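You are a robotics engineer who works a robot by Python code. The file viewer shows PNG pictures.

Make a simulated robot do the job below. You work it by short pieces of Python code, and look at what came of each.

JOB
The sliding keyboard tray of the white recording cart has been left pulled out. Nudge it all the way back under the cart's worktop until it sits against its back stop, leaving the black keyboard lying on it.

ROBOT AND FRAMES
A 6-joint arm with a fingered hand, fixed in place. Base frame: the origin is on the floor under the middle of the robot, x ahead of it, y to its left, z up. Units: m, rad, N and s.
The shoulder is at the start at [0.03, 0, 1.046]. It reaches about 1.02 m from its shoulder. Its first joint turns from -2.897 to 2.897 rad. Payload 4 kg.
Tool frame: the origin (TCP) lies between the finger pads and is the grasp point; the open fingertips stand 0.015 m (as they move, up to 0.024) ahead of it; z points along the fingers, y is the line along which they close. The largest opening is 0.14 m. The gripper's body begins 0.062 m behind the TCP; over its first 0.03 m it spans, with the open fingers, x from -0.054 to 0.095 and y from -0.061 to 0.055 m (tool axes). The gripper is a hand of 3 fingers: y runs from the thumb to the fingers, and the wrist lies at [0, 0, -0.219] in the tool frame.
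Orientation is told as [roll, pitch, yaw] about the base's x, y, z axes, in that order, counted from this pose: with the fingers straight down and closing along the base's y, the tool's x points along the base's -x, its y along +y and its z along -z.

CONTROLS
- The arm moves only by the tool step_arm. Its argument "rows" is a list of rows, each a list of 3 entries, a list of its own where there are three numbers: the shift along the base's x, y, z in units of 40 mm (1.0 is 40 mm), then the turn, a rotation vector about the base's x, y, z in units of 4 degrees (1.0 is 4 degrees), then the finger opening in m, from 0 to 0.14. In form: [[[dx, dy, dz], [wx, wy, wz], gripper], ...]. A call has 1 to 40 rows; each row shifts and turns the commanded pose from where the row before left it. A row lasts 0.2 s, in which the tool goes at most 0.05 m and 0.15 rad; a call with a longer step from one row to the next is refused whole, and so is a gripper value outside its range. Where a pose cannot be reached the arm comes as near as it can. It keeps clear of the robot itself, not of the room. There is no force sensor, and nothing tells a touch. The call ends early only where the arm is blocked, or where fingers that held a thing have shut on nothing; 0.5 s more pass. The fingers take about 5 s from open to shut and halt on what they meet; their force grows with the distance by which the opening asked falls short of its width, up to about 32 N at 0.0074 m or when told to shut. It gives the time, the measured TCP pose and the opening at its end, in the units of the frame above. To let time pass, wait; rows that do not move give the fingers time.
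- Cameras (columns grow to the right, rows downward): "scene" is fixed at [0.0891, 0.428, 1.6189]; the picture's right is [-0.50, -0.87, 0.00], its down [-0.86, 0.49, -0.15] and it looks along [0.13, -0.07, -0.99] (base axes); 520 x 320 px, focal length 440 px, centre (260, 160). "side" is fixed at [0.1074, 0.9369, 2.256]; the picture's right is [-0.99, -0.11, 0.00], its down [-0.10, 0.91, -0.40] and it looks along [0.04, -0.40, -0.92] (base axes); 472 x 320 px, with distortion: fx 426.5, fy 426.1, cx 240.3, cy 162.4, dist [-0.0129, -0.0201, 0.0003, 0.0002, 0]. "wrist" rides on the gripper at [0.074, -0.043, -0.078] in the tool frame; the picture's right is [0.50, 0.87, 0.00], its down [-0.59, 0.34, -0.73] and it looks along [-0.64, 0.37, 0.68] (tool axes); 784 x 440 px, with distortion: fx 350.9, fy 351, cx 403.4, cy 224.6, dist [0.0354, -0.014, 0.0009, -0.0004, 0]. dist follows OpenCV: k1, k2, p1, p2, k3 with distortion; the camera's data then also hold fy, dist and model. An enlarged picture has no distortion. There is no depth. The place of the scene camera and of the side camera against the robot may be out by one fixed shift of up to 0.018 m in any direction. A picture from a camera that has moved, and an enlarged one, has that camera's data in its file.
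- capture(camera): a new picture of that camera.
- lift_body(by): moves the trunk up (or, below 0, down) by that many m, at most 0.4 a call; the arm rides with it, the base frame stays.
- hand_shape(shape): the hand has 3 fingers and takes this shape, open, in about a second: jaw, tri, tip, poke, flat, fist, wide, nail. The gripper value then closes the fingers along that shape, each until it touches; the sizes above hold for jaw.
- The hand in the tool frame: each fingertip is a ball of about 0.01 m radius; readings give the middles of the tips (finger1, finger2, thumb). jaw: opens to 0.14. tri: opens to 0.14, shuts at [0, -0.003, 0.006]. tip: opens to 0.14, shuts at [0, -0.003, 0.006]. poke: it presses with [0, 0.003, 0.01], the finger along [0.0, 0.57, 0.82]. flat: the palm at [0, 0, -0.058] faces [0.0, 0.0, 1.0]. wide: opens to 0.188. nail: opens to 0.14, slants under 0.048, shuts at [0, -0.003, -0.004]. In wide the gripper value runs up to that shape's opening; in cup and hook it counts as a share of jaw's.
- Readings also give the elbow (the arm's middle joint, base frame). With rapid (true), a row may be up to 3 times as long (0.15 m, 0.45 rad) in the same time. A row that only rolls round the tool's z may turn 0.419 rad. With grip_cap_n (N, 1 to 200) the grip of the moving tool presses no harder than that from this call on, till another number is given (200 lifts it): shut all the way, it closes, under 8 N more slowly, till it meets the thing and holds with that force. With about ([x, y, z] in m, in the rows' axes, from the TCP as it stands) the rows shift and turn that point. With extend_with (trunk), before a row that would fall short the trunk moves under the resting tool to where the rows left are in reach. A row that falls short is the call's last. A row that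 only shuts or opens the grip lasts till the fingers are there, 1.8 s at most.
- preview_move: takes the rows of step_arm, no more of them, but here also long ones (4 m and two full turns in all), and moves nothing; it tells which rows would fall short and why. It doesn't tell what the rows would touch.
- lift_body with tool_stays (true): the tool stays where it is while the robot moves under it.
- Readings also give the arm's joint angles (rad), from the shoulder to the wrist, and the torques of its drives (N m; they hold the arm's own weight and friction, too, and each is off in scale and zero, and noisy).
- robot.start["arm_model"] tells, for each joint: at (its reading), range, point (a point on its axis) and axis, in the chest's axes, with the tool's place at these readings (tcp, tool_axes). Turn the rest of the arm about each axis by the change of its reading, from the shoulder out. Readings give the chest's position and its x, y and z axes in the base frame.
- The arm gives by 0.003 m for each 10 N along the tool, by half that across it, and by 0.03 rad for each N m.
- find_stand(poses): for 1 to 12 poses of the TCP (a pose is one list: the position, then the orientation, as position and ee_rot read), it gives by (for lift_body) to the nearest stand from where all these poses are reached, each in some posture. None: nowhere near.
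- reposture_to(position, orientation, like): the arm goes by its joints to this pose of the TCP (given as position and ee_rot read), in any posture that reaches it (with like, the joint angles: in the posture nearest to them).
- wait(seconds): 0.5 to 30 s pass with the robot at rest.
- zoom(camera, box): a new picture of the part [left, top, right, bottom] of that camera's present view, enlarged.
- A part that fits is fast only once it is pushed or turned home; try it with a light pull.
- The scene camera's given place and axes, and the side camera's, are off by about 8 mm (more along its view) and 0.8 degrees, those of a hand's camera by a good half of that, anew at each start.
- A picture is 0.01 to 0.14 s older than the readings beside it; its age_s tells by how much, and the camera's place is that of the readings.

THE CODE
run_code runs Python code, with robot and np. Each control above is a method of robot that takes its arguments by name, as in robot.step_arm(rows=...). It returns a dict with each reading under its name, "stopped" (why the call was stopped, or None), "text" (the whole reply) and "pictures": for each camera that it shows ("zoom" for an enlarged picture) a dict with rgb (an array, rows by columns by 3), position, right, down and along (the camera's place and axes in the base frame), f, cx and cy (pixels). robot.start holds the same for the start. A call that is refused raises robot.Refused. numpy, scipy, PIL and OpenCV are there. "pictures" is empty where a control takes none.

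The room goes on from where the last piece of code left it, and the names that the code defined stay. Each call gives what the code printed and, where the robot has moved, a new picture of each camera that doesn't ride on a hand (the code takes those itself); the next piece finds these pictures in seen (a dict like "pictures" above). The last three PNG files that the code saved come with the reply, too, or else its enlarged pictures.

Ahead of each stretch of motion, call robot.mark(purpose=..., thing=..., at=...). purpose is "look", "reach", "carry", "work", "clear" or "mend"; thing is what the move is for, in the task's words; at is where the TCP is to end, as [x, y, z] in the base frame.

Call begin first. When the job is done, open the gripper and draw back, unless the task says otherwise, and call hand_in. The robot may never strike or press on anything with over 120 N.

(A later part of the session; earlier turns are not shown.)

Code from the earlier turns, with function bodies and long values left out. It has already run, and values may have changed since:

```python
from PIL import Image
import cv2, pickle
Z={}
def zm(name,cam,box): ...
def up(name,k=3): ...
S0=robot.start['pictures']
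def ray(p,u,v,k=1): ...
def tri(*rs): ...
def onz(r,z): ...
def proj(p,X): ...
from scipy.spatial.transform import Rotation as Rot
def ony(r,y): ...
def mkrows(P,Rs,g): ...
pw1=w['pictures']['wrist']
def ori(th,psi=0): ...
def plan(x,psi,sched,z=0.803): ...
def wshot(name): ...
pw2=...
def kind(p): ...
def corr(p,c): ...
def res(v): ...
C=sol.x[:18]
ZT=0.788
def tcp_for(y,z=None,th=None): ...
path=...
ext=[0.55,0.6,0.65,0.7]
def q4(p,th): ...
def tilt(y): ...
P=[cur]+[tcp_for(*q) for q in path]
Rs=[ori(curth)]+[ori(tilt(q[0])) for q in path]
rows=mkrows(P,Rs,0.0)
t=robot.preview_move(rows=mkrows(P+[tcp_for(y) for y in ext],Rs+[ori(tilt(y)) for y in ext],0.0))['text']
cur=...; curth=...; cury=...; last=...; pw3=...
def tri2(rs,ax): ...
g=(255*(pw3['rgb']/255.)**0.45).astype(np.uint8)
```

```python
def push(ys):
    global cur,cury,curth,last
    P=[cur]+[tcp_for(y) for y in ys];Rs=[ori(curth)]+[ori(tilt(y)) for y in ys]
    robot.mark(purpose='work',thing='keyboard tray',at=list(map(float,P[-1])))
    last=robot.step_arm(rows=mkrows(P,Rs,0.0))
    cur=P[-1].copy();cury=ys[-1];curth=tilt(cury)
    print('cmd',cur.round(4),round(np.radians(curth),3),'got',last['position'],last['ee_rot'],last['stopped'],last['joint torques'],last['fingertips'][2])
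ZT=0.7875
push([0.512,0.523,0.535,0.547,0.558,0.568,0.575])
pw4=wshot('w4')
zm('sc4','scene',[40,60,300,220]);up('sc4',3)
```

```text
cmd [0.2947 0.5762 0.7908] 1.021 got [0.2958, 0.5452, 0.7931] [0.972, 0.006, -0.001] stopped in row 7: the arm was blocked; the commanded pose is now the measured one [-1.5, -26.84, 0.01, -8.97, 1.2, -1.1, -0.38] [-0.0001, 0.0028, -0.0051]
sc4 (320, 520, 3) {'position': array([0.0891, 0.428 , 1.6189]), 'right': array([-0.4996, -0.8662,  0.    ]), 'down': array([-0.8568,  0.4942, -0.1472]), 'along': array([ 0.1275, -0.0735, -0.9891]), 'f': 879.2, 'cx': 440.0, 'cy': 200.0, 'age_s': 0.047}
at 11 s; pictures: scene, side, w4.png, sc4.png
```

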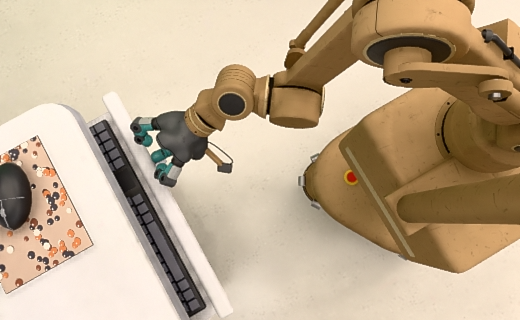

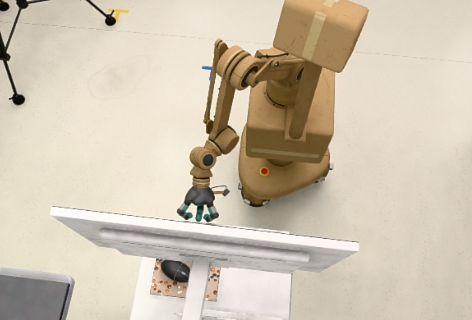

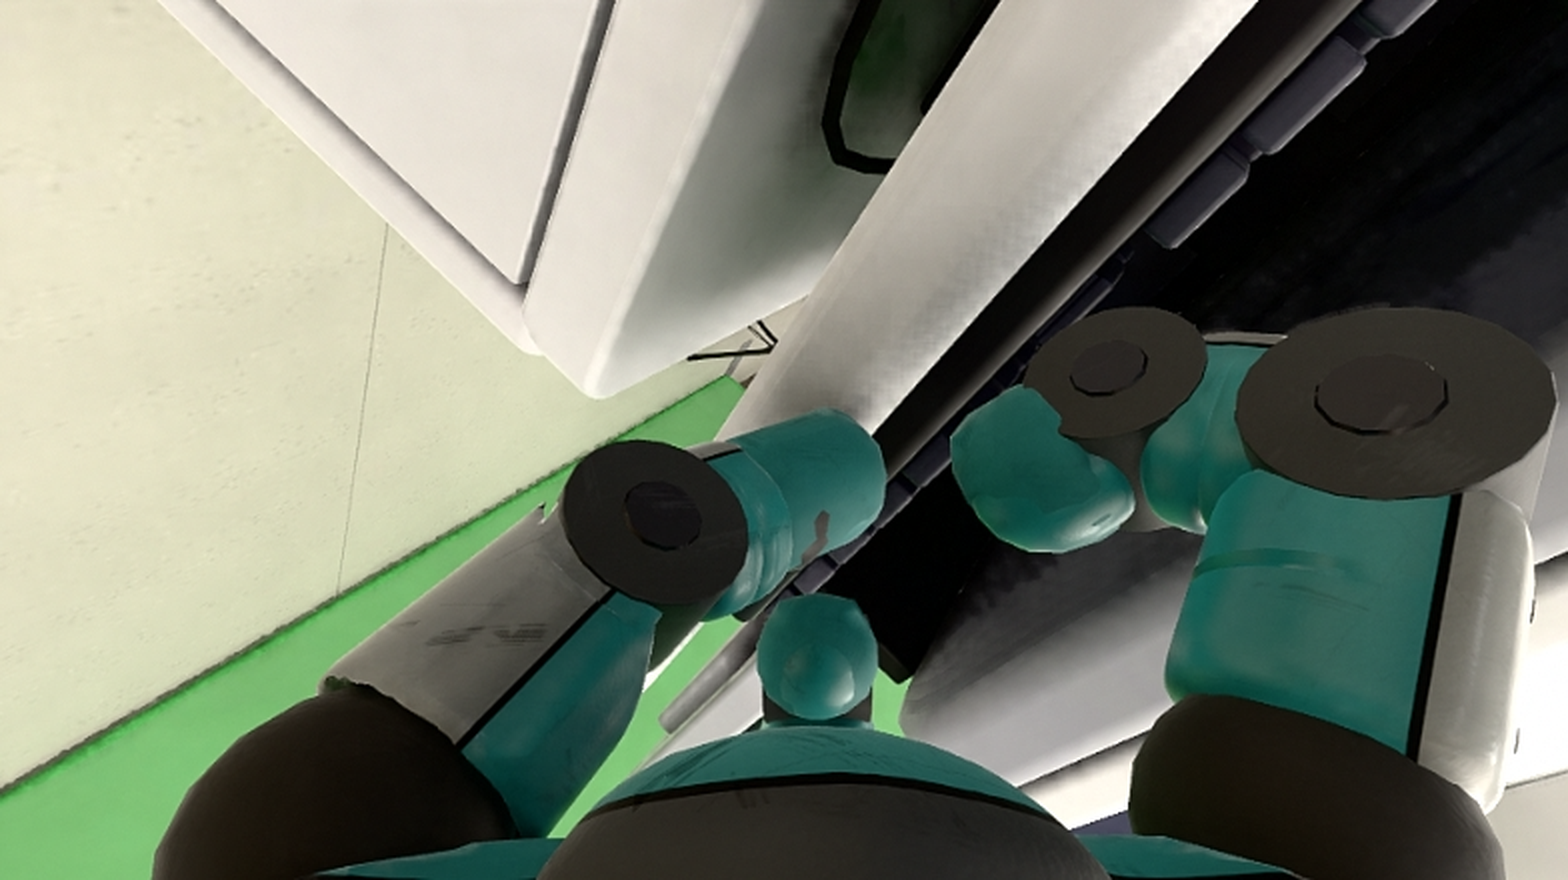

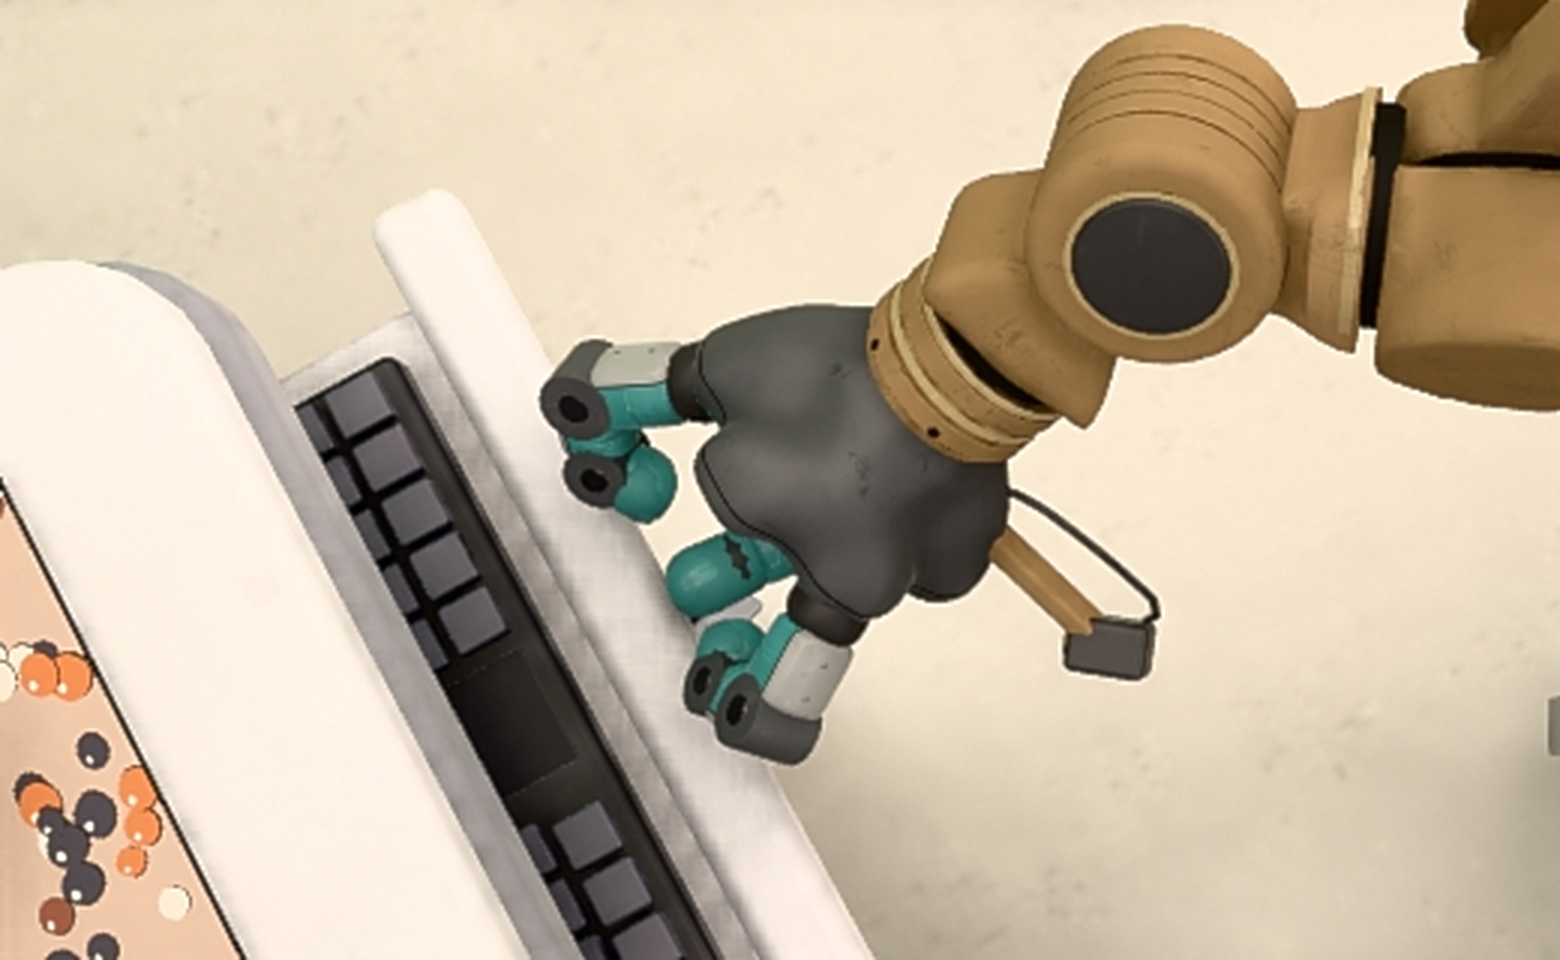

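```python
print(last['text'])
print('lip now',onz(ray(Z['sc4'],875,958,3),0.792),onz(ray(Z['sc4'],550,360,3),0.792))
def gam(p,name,g=0.4,k=2):
    a=cv2.GaussianBlur(p['rgb'].astype(np.float32),(0,0),0.8)
    a=(255*(a/255.)**g).astype(np.uint8);h,w=a.shape[:2]
    Image.fromarray(a).resize((w*k,h*k),Image.LANCZOS).save(name+'.png')
gam(pw2,'w2g');gam(pw4,'w4g')
zm('wD','wrist',[500,0,784,170]);gam(Z['wD'],'wD',0.5)
print('tray rear edge',tri2([ray(pw1,1445,307,2),ray(pw1,1565,222,2),ray(pw2,1385,307,2),ray(pw2,1565,178,2)],[1,2]))
```

```text
time_s: 11.2
position: [0.2958, 0.5452, 0.7931]
ee_rot: [0.972, 0.006, -0.001]
width: 0.0
shape: poke
fingertips: [[0.0307, 0.0187, -0.0179], [-0.0296, 0.0188, -0.0183], [-0.0001, 0.0028, -0.0051]]
joint angles: [-0.939, 0.841, 0.0, 2.901, 0.716, 0.843, -0.909]
joint torques: [-1.5, -26.84, 0.01, -8.97, 1.2, -1.1, -0.38]
elbow: [0.1887, 0.2194, 1.244]
joints allow a turn about the tool's z of: [3.84, -2.094]
trunk travel left (down, up): [0.0, 0.59]
chest position: [0.002, 0.0004, 1.0012]
chest axes: [[1.0, 0.001, -0.0003], [-0.001, 1.0, 0.0], [0.0003, 0.0, 1.0]]
stopped in row 7: the arm was blocked; the commanded pose is now the measured one
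lip now [0.1678 0.5426 0.792 ] [0.3873 0.542  0.792 ]
wD (443, 784, 3) {'position': array([0.2212, 0.4568, 0.8027]), 'right': array([-0.4942,  0.4884,  0.7192]), 'down': array([ 0.5911, -0.4178,  0.6899]), 'along': array([ 0.6375,  0.766 , -0.0822]), 'f': 925.2, 'cx': -226.4, 'cy': 585.1, 'age_s': 0.052}
tray rear edge [0.7097 0.7886]
at 11 s; pictures: w2g.png, w4g.png, wD.png
```

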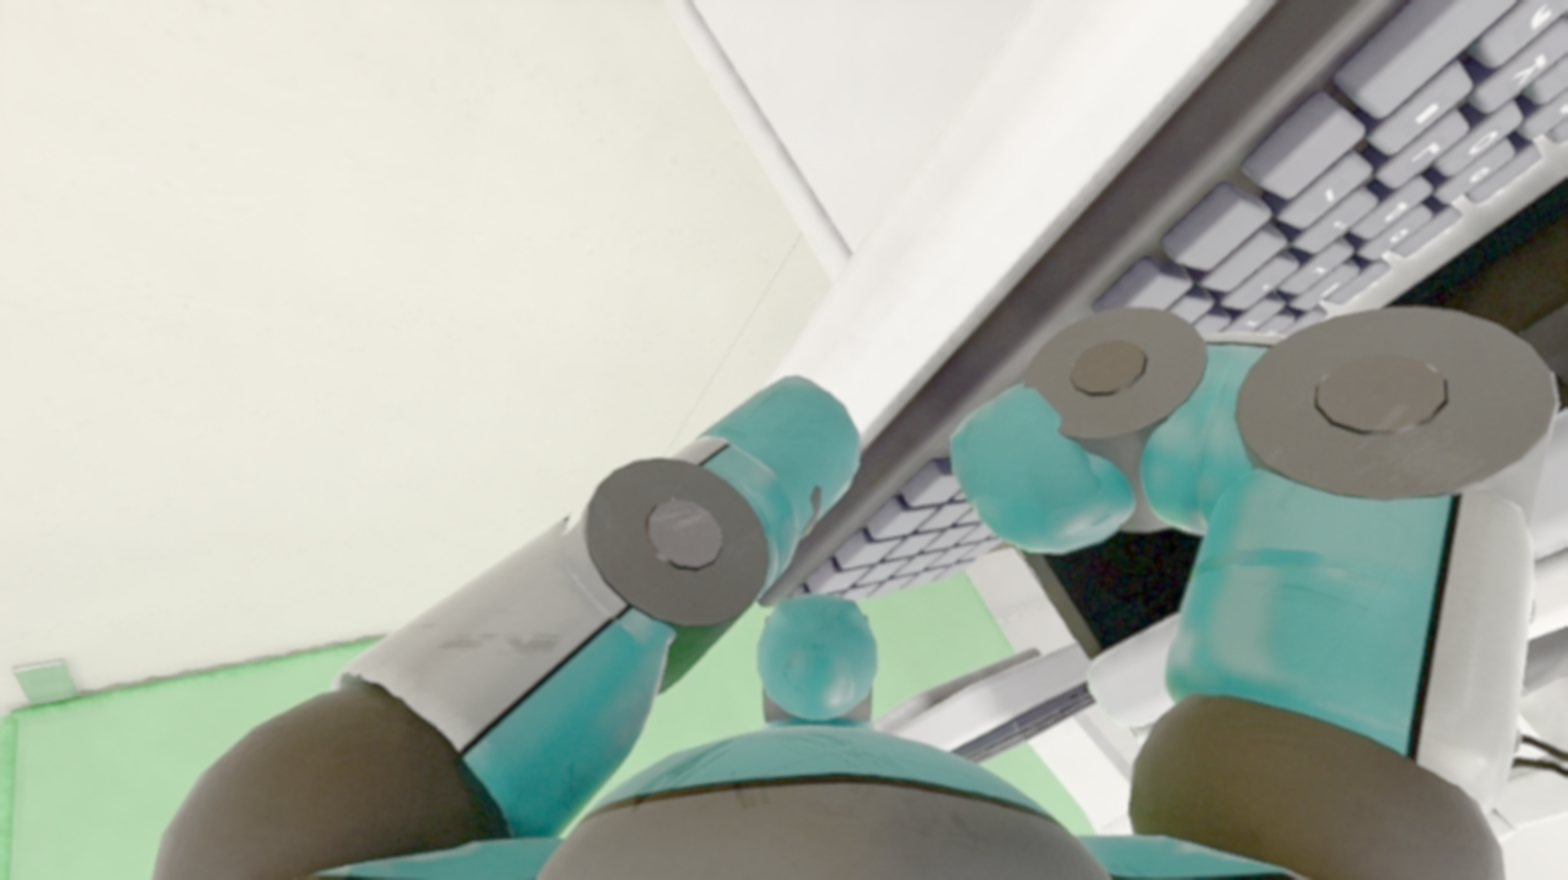

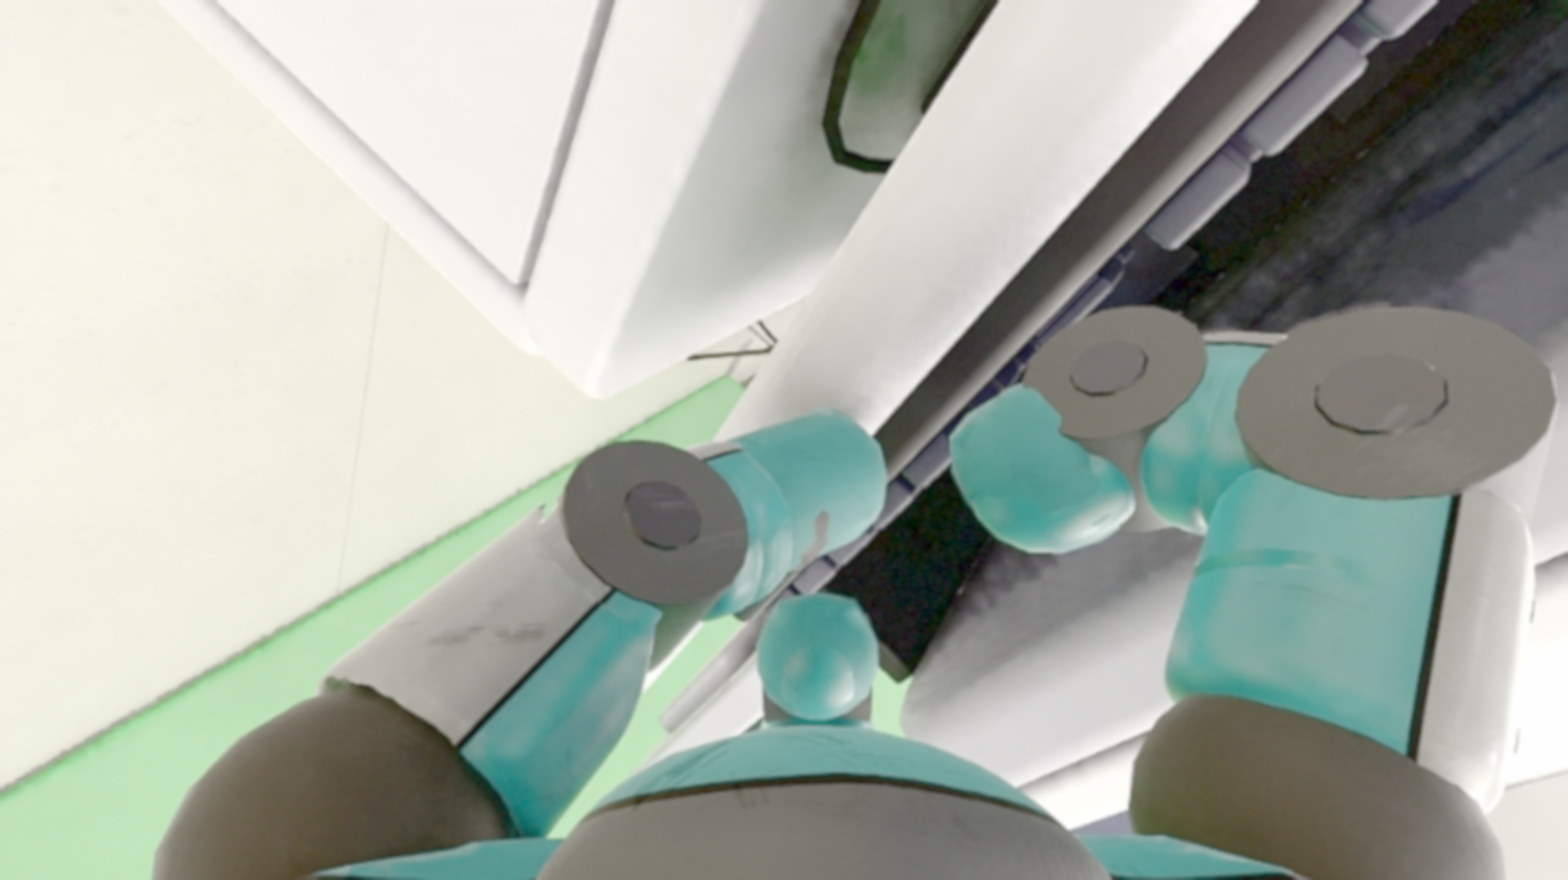

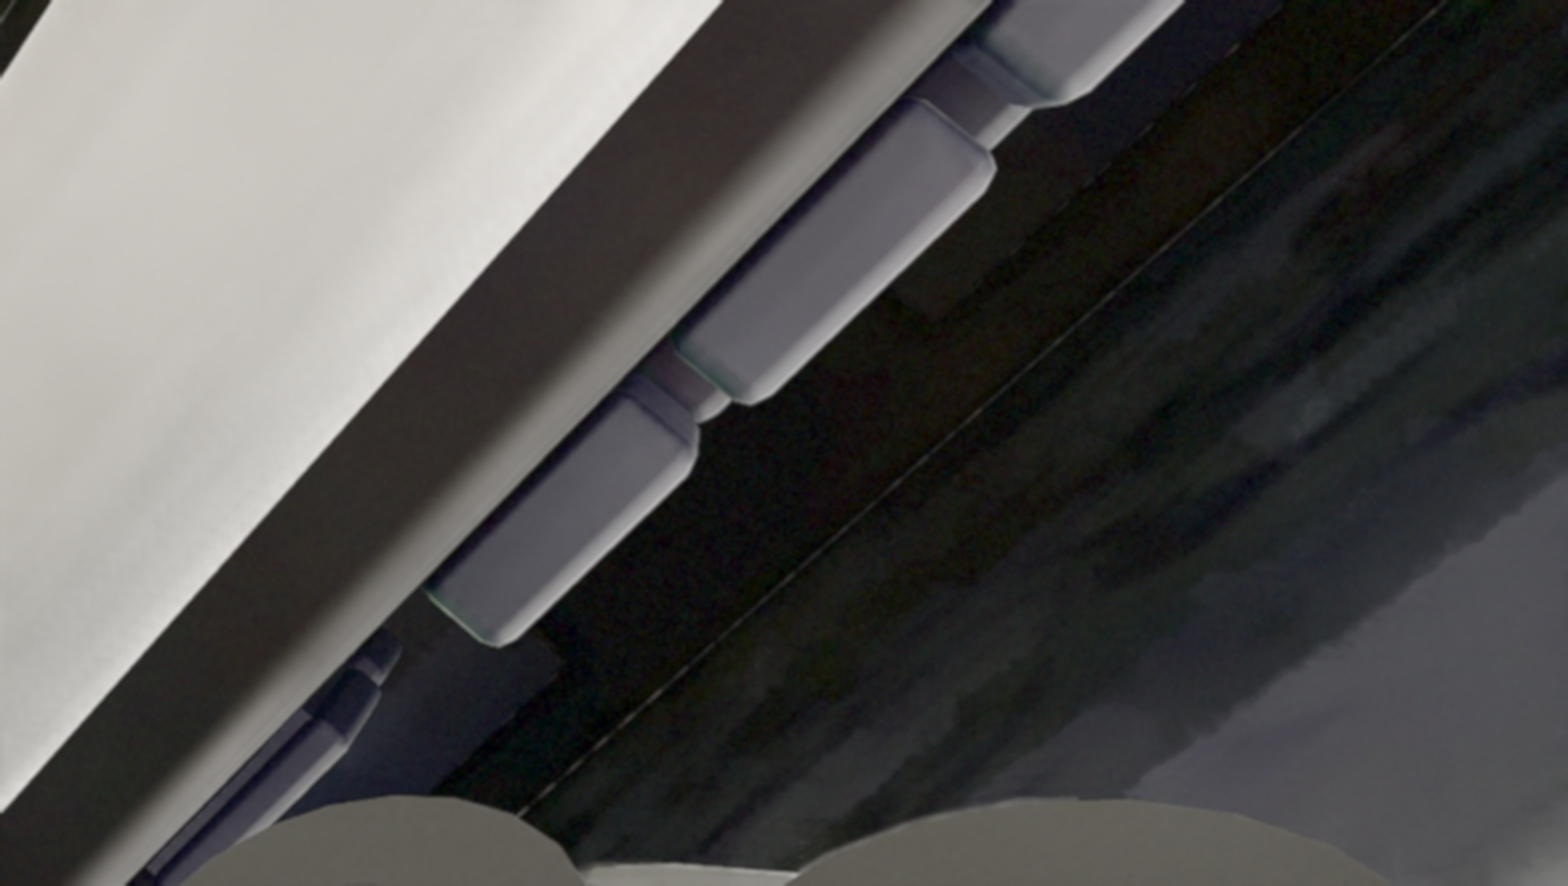

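```python
for cc in (C*0,C*0.5,C):
    K=lambda p:corr(p,cc)
    top=tri(ray(K(pw3),958,683,2),ray(K(pw4),899,682,2))
    print('bracket top corner',top, 'on y=.65',ony(ray(K(pw3),958,683,2),0.65),ony(ray(K(pw4),899,682,2),0.65))
    for z in (0.88,0.885,0.89):
        print(' ',z,'back wall top',onz(ray(K(Z['wD']),1445,2,2),z),onz(ray(K(Z['wD']),520,817,2),z))
    print('  rear edge at start',tri2([ray(K(pw1),1445,307,2),ray(K(pw1),1565,222,2),ray(K(pw2),1385,307,2),ray(K(pw2),1565,178,2)],[1,2]))
    print('  wall patch corner',tri(ray(K(pw3),1437,206,2),ray(K(Z['wD']),932,322,2)),tri(ray(K(pw3),1285,322,2),ray(K(Z['wD']),566,668,2)))
a=cv2.cvtColor(S0['scene']['rgb'],cv2.COLOR_RGB2GRAY).astype(np.float32)[130:300,0:85]
b=cv2.cvtColor(seen['scene']['rgb'],cv2.COLOR_RGB2GRAY).astype(np.float32)[130:300,0:85]
print('cart shift px',cv2.phaseCorrelate(a,b))
print('kbd corner',onz(ray(Z['scM'],872,70,3),0.805),onz(ray(Z['sc3'],505,294,3),0.805),onz(ray(Z['sc4'],390,357,3),0.805))
def crop(p,box,name,k=6,g=0.45):
    a=p['rgb'][box[1]:box[3],box[0]:box[2]].astype(np.float32)
    a=np.clip(a/70,0,1)**g*255
    Image.fromarray(a.astype(np.uint8)).resize(((box[2]-box[0])*k,(box[3]-box[1])*k),Image.BICUBIC).save(name+'.png')
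crop(pw2,[660,60,784,220],'c2');crop(pw3,[560,0,784,180],'c3',5)
```

```text
bracket top corner (array([0.4377, 0.6517, 0.8696]), [0.0004, 0.0004]) on y=.65 [0.4365 0.65   0.8689] [0.4356 0.65   0.8693]
  0.88 back wall top [0.1358 0.9959 0.88  ] [0.3462 0.977  0.88  ]
  0.885 back wall top [0.1303 1.0307 0.885 ] [0.3542 1.0106 0.885 ]
  0.89 back wall top [0.1247 1.0656 0.89  ] [0.3623 1.0443 0.89  ]
  rear edge at start [0.7097 0.7886]
  wall patch corner (array([0.2194, 0.9472, 0.8544]), [0.0006, 0.0006]) (array([0.2958, 0.879 , 0.8495]), [0.0008, 0.0008])
bracket top corner (array([0.4379, 0.6546, 0.8699]), [0.0007, 0.0007]) on y=.65 [0.4341 0.65   0.8683] [0.4322 0.65   0.8689]
  0.88 back wall top [0.1435 0.973  0.88  ] [0.3449 0.9635 0.88  ]
  0.885 back wall top [0.1383 1.0068 0.885 ] [0.3531 0.9967 0.885 ]
  0.89 back wall top [0.1332 1.0407 0.89  ] [0.3613 1.0299 0.89  ]
  rear edge at start [0.71   0.7902]
  wall patch corner (array([0.2225, 0.9275, 0.8552]), [0.0003, 0.0003]) (array([0.2967, 0.8734, 0.8509]), [0.0004, 0.0004])
bracket top corner (array([0.4381, 0.6575, 0.8703]), [0.001, 0.001]) on y=.65 [0.4315 0.65   0.8677] [0.4287 0.65   0.8684]
  0.88 back wall top [0.1506 0.9518 0.88  ] [0.3435 0.9505 0.88  ]
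  0.885 back wall top [0.1458 0.9847 0.885 ] [0.3518 0.9833 0.885 ]
  0.89 back wall top [0.141  1.0176 0.89  ] [0.3601 1.0162 0.89  ]
  rear edge at start [0.7103 0.7918]
  wall patch corner (array([0.2254, 0.9066, 0.8556]), [0.0, 0.0]) (array([0.2973, 0.8668, 0.8521]), [0.0001, 0.0001])
cart shift px ((0.009967984006635788, 0.00235036512422937), 0.9981544770281991)
kbd corner [0.4092 0.4237 0.805 ] [0.4088 0.5427 0.805 ] [0.4087 0.5836 0.805 ]
at 11 s; pictures: c2.png, c3.png
```

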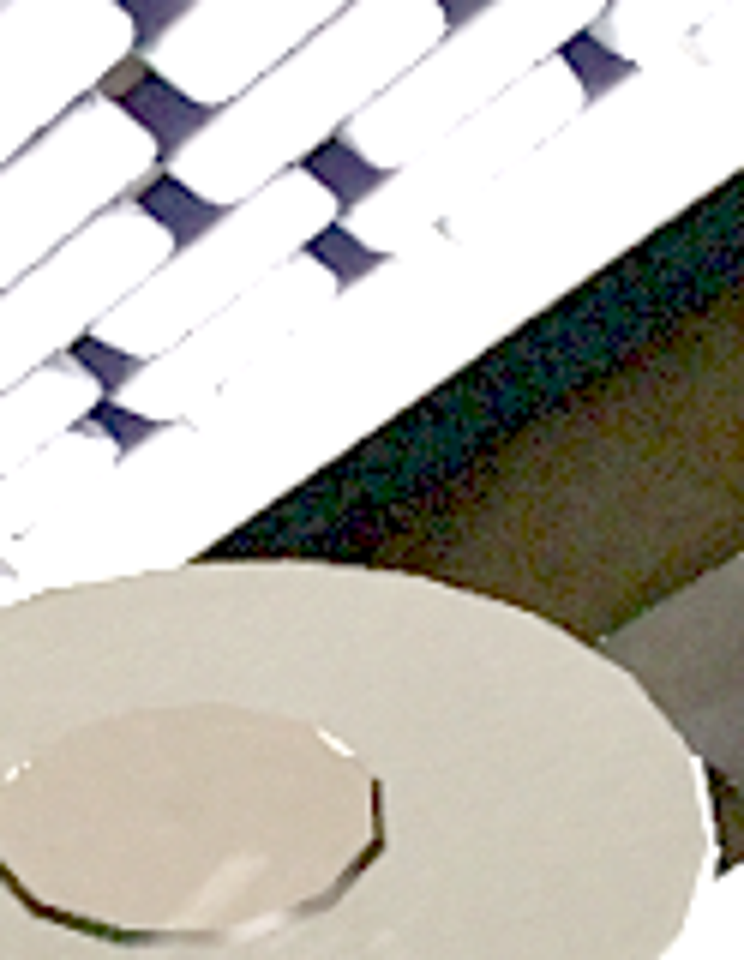

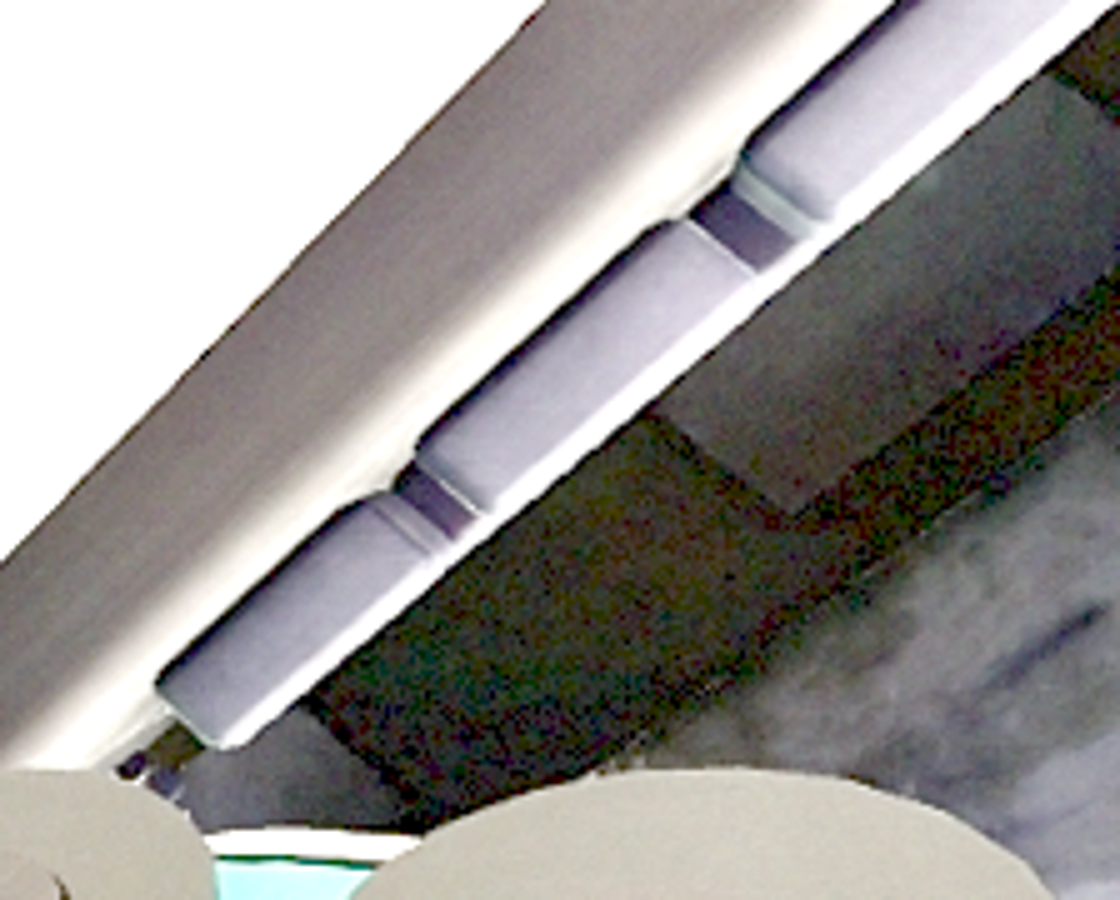

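```python
zm('wE','wrist',[340,0,560,124]);gam(Z['wE'],'wE',0.6)
pa=np.array(last['position']);Ra=Rot.from_euler('xyz',last['ee_rot'])
pb=np.array([0.295,0.485,0.862]);pc=np.array([0.295,0.487,0.795])
n=8;s=np.linspace(0,1,n+1);s=0.5-0.5*np.cos(np.pi*s)
dv=(ori(38)*Ra.inv()).as_rotvec()
P=[(1-a)**2*pa+2*a*(1-a)*pc+a*a*pb for a in s];Rs=[Rot.from_rotvec(dv*(1-(1-a)**1.6))*Ra for a in s]
rows=mkrows(P,Rs,0.0)
t=robot.preview_move(rows=rows)['text'];print(t)
if t.startswith('every'):
    robot.mark(purpose='clear',thing='keyboard tray',at=list(map(float,pb)))
    last=robot.step_arm(rows=rows);print(last['text'])
    pw5=robot.capture(camera='wrist')['pictures']['wrist'];gam(pw5,'w5g',0.55);print(pw5['position'])
    zm('sc5','scene',[40,60,300,220]);up('sc5',3)
```

```text
wE (443, 784, 3) {'position': array([0.2212, 0.4568, 0.8027]), 'right': array([-0.4942,  0.4884,  0.7192]), 'down': array([ 0.5911, -0.4178,  0.6899]), 'along': array([ 0.6375,  0.766 , -0.0822]), 'f': 1258.9, 'cx': 226.3, 'cy': 799.2, 'age_s': 0.052}
every row is in reach
fingertips at the last pose, as now bent (base frame): [[0.264, 0.489, 0.887], [0.324, 0.49, 0.887], [0.294, 0.486, 0.868]]
time_s: 13.3
position: [0.2947, 0.4868, 0.8611]
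ee_rot: [0.666, -0.003, 0.003]
width: 0.0
shape: poke
fingertips: [[0.0307, 0.0187, -0.0179], [-0.0296, 0.0188, -0.0183], [-0.0001, -0.0025, 0.0009]]
joint angles: [-0.925, 0.482, 0.0, 2.609, 0.443, 1.054, -0.768]
joint torques: [0.38, -23.16, -0.13, -9.43, 0.66, -0.54, -0.41]
elbow: [0.1314, 0.1361, 1.3237]
joints allow a turn about the tool's z of: [3.665, -2.094]
trunk travel left (down, up): [0.0, 0.59]
chest position: [0.0018, 0.0003, 1.0012]
chest axes: [[1.0, 0.0, -0.0001], [0.0, 1.0, -0.0003], [0.0001, 0.0003, 1.0]]
[0.2193 0.4032 0.8954]
sc5 (320, 520, 3) {'position': array([0.0891, 0.428 , 1.6189]), 'right': array([-0.4996, -0.8662,  0.    ]), 'down': array([-0.8568,  0.4942, -0.1472]), 'along': array([ 0.1275, -0.0735, -0.9891]), 'f': 879.2, 'cx': 440.0, 'cy': 200.0, 'age_s': 0.093}
at 13 s; pictures: scene, side, wE.png, w5g.png, sc5.png
```

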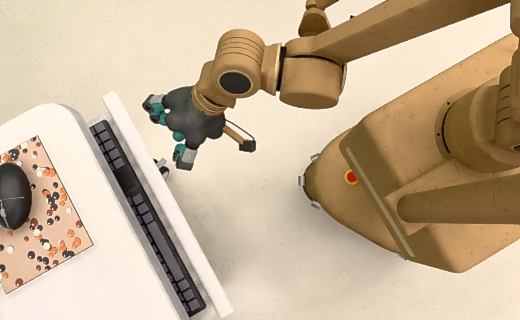

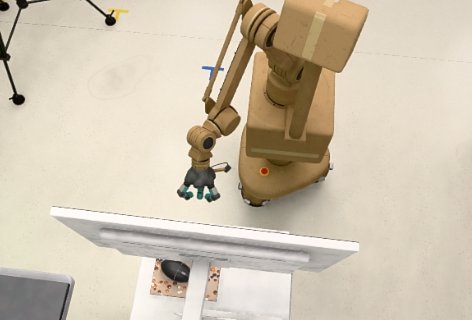

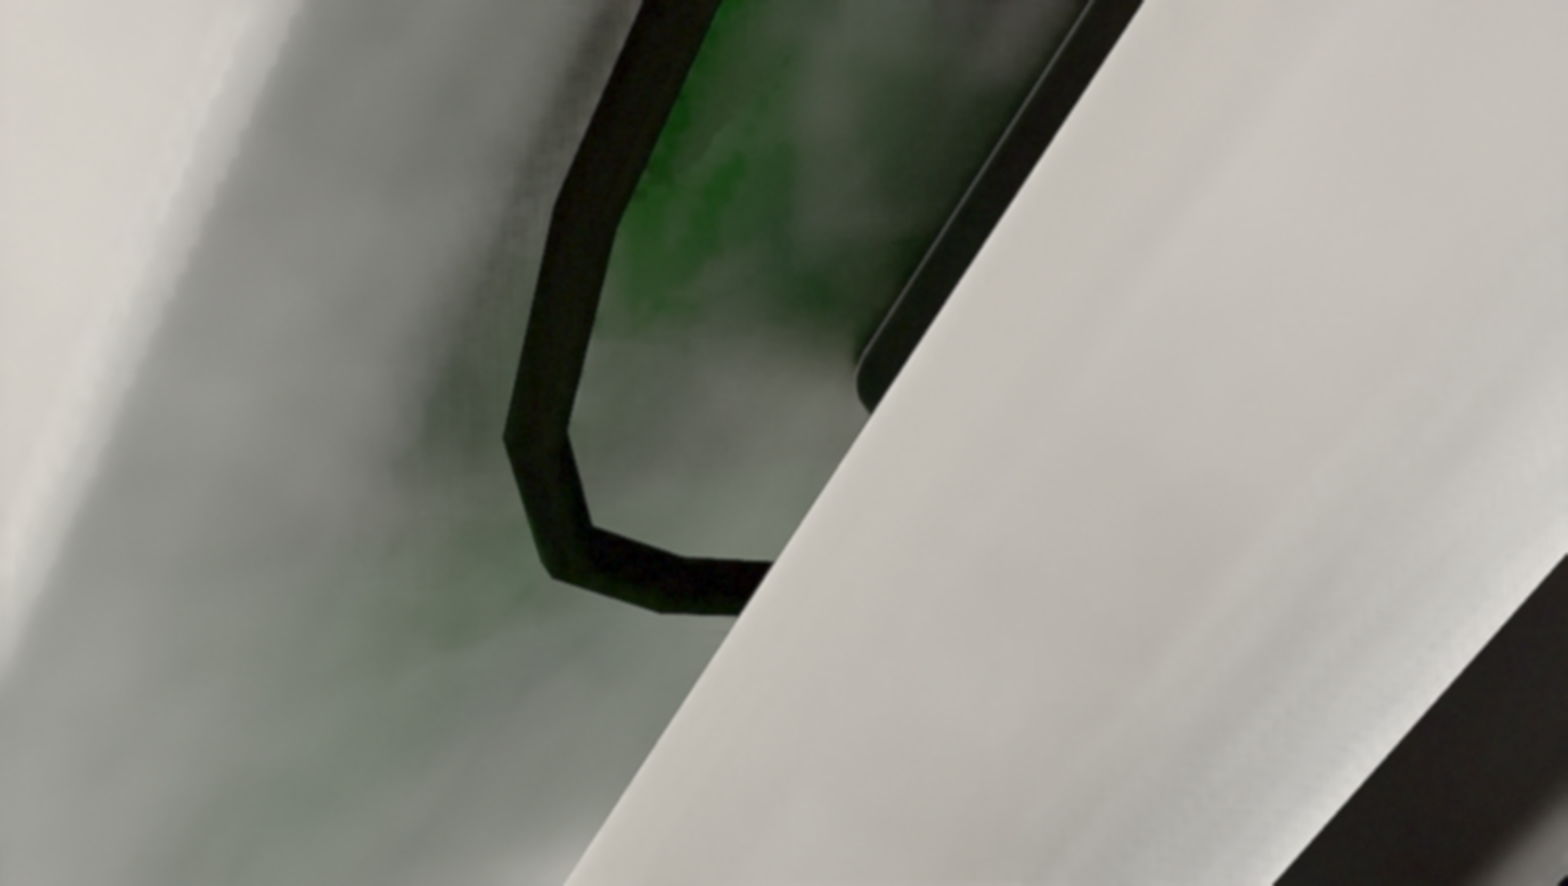

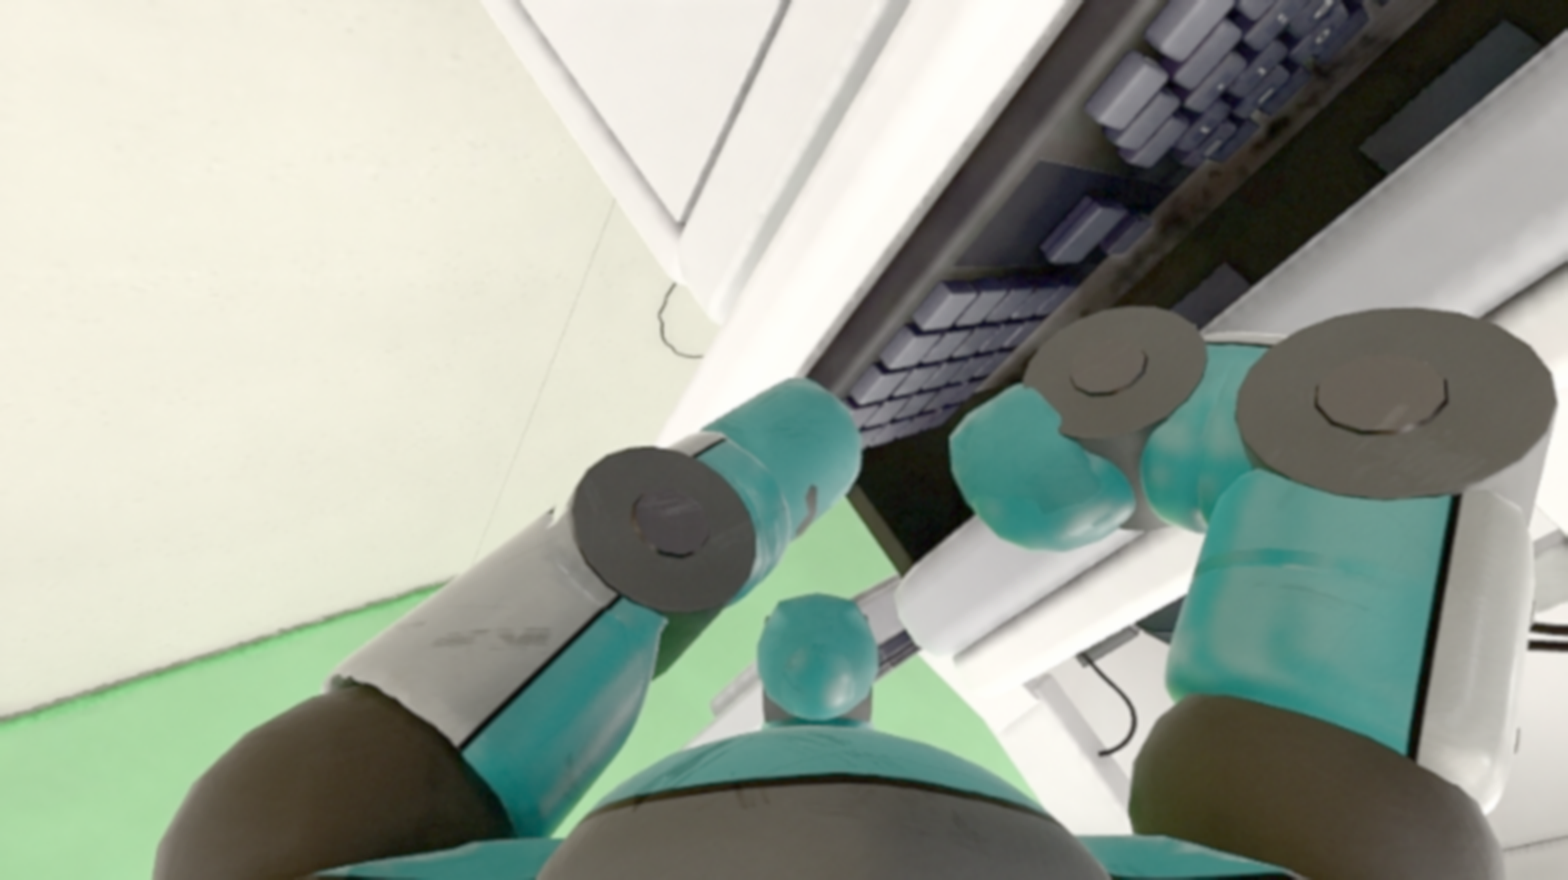

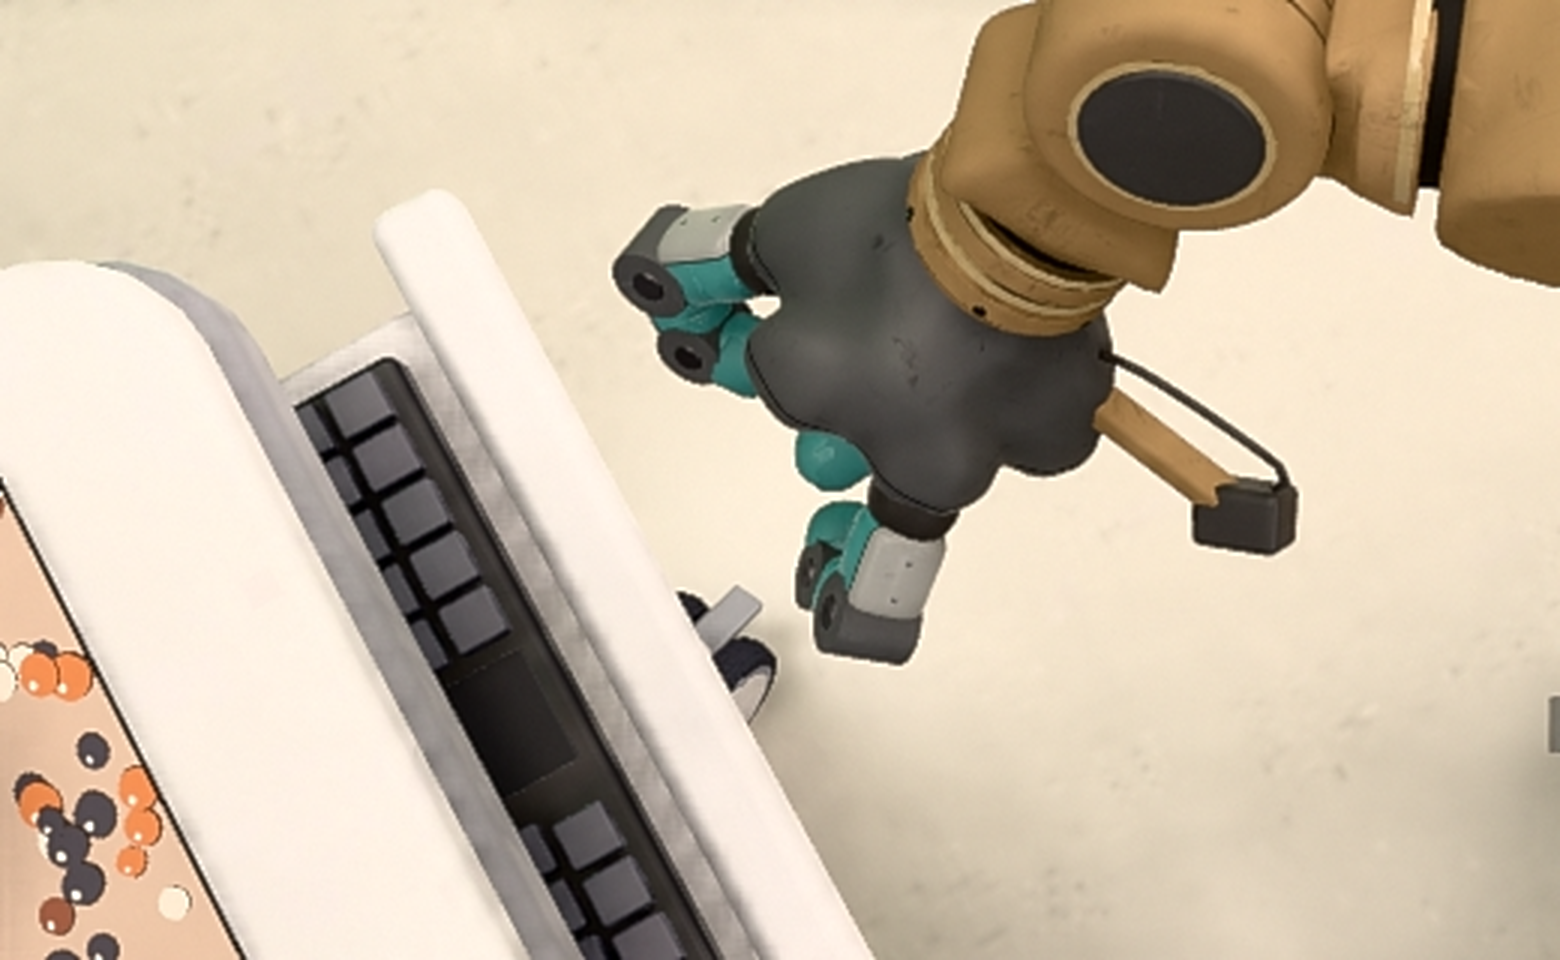

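```python
for cc in (C*0,C*0.5,C):
    K=lambda p:corr(p,cc)
    print('wall label corner',tri(ray(K(pw2),760,166.3),ray(K(pw5),1360,148,2)))
    print('  tray rear edge',onz(ray(K(pw5),1438,2,2),0.789),onz(ray(K(pw5),1120,297,2),0.789))
zm('wF','wrist',[530,0,784,160]);gam(Z['wF'],'wF',0.45)
a=cv2.cvtColor(Z['sc4']['rgb'],cv2.COLOR_RGB2GRAY).astype(np.float32)[55:160,110:170]
b=cv2.cvtColor(Z['sc5']['rgb'],cv2.COLOR_RGB2GRAY).astype(np.float32)[55:160,110:170]
print('tray shift on release px',cv2.phaseCorrelate(a,b))
```

```text
wall label corner (array([0.2165, 0.9774, 0.7991]), [0.0026, 0.0026])
  tray rear edge [0.1625 0.869  0.789 ] [0.3476 0.8736 0.789 ]
wall label corner (array([0.2208, 0.985 , 0.8006]), [0.0017, 0.0017])
  tray rear edge [0.1642 0.8843 0.789 ] [0.3516 0.8836 0.789 ]
wall label corner (array([0.2251, 0.9916, 0.8021]), [0.0008, 0.0008])
  tray rear edge [0.166  0.8999 0.789 ] [0.3557 0.8936 0.789 ]
wF (443, 784, 3) {'position': array([0.2193, 0.4032, 0.8954]), 'right': array([-0.5019,  0.6792,  0.5355]), 'down': array([ 0.5866, -0.1876,  0.7878]), 'along': array([ 0.6356,  0.7096, -0.3043]), 'f': 984.2, 'cx': -307.3, 'cy': 621.7, 'age_s': 0.032}
tray shift on release px ((0.011368246634777535, 0.01764287236510853), 0.9821177338376458)
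at 13 s; pictures: wF.png
```

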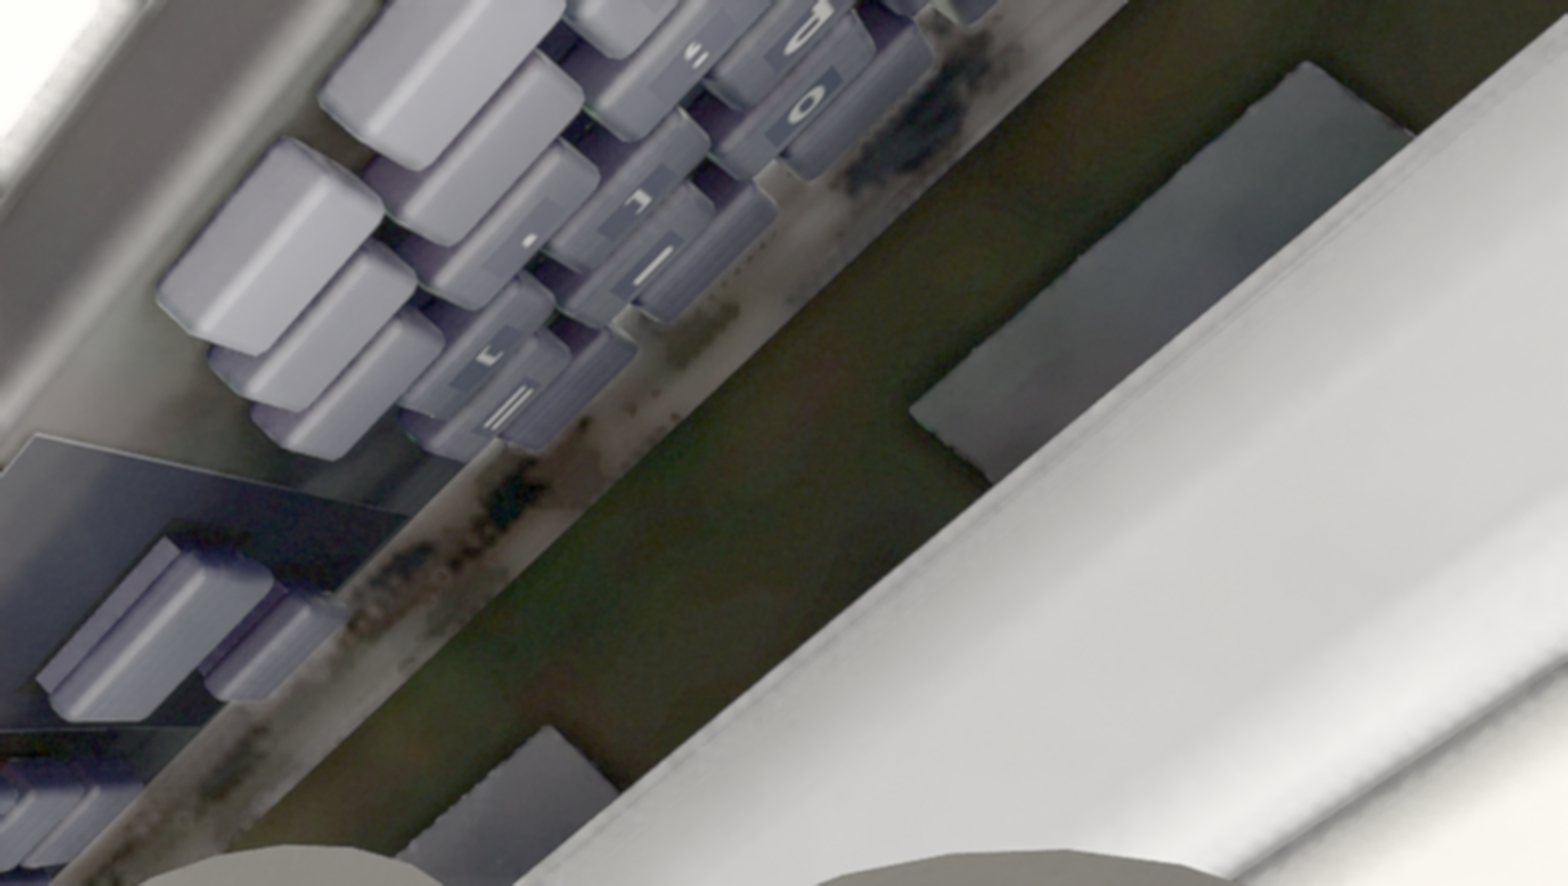

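```python
def rect(p,f=900,W=1500,H=600,cx=250,cy=330):
    u,v=np.meshgrid(np.arange(W),np.arange(H))
    D=np.stack([(u-cx)/f,np.ones_like(u,float),-(v-cy)/f],-1)
    x=D@p['right']/(D@p['along']);y=D@p['down']/(D@p['along'])
    k1,k2,p1,p2,k3=p['dist'];r=x*x+y*y;s=1+k1*r+k2*r*r
    x,y=x*s+2*p1*x*y+p2*(r+2*x*x),y*s+p1*(r+2*y*y)+2*p2*x*y
    im=cv2.remap(p['rgb'].astype(np.float32),(p['cx']+p['f']*x).astype(np.float32),(p['cy']+p['fy']*y).astype(np.float32),cv2.INTER_CUBIC)
    im=cv2.GaussianBlur(im,(0,0),1.2)
    return (np.clip(im/160,0,1)**0.45*255).astype(np.uint8)
Image.fromarray(np.vstack([rect(pw3,H=450,cy=380),rect(pw4,H=450,cy=380)])).save('r34.png')
Image.fromarray(np.vstack([rect(pw2,H=450,cy=50),rect(pw5,H=450,cy=50)])).save('r25.png')
for p in (pw2,pw3,pw4,pw5):print(p['position'])
```

```text
[0.1954 0.2839 0.8765]
[0.2217 0.4199 0.8138]
[0.2212 0.4568 0.8027]
[0.2193 0.4032 0.8954]
at 13 s; pictures: r34.png, r25.png
```

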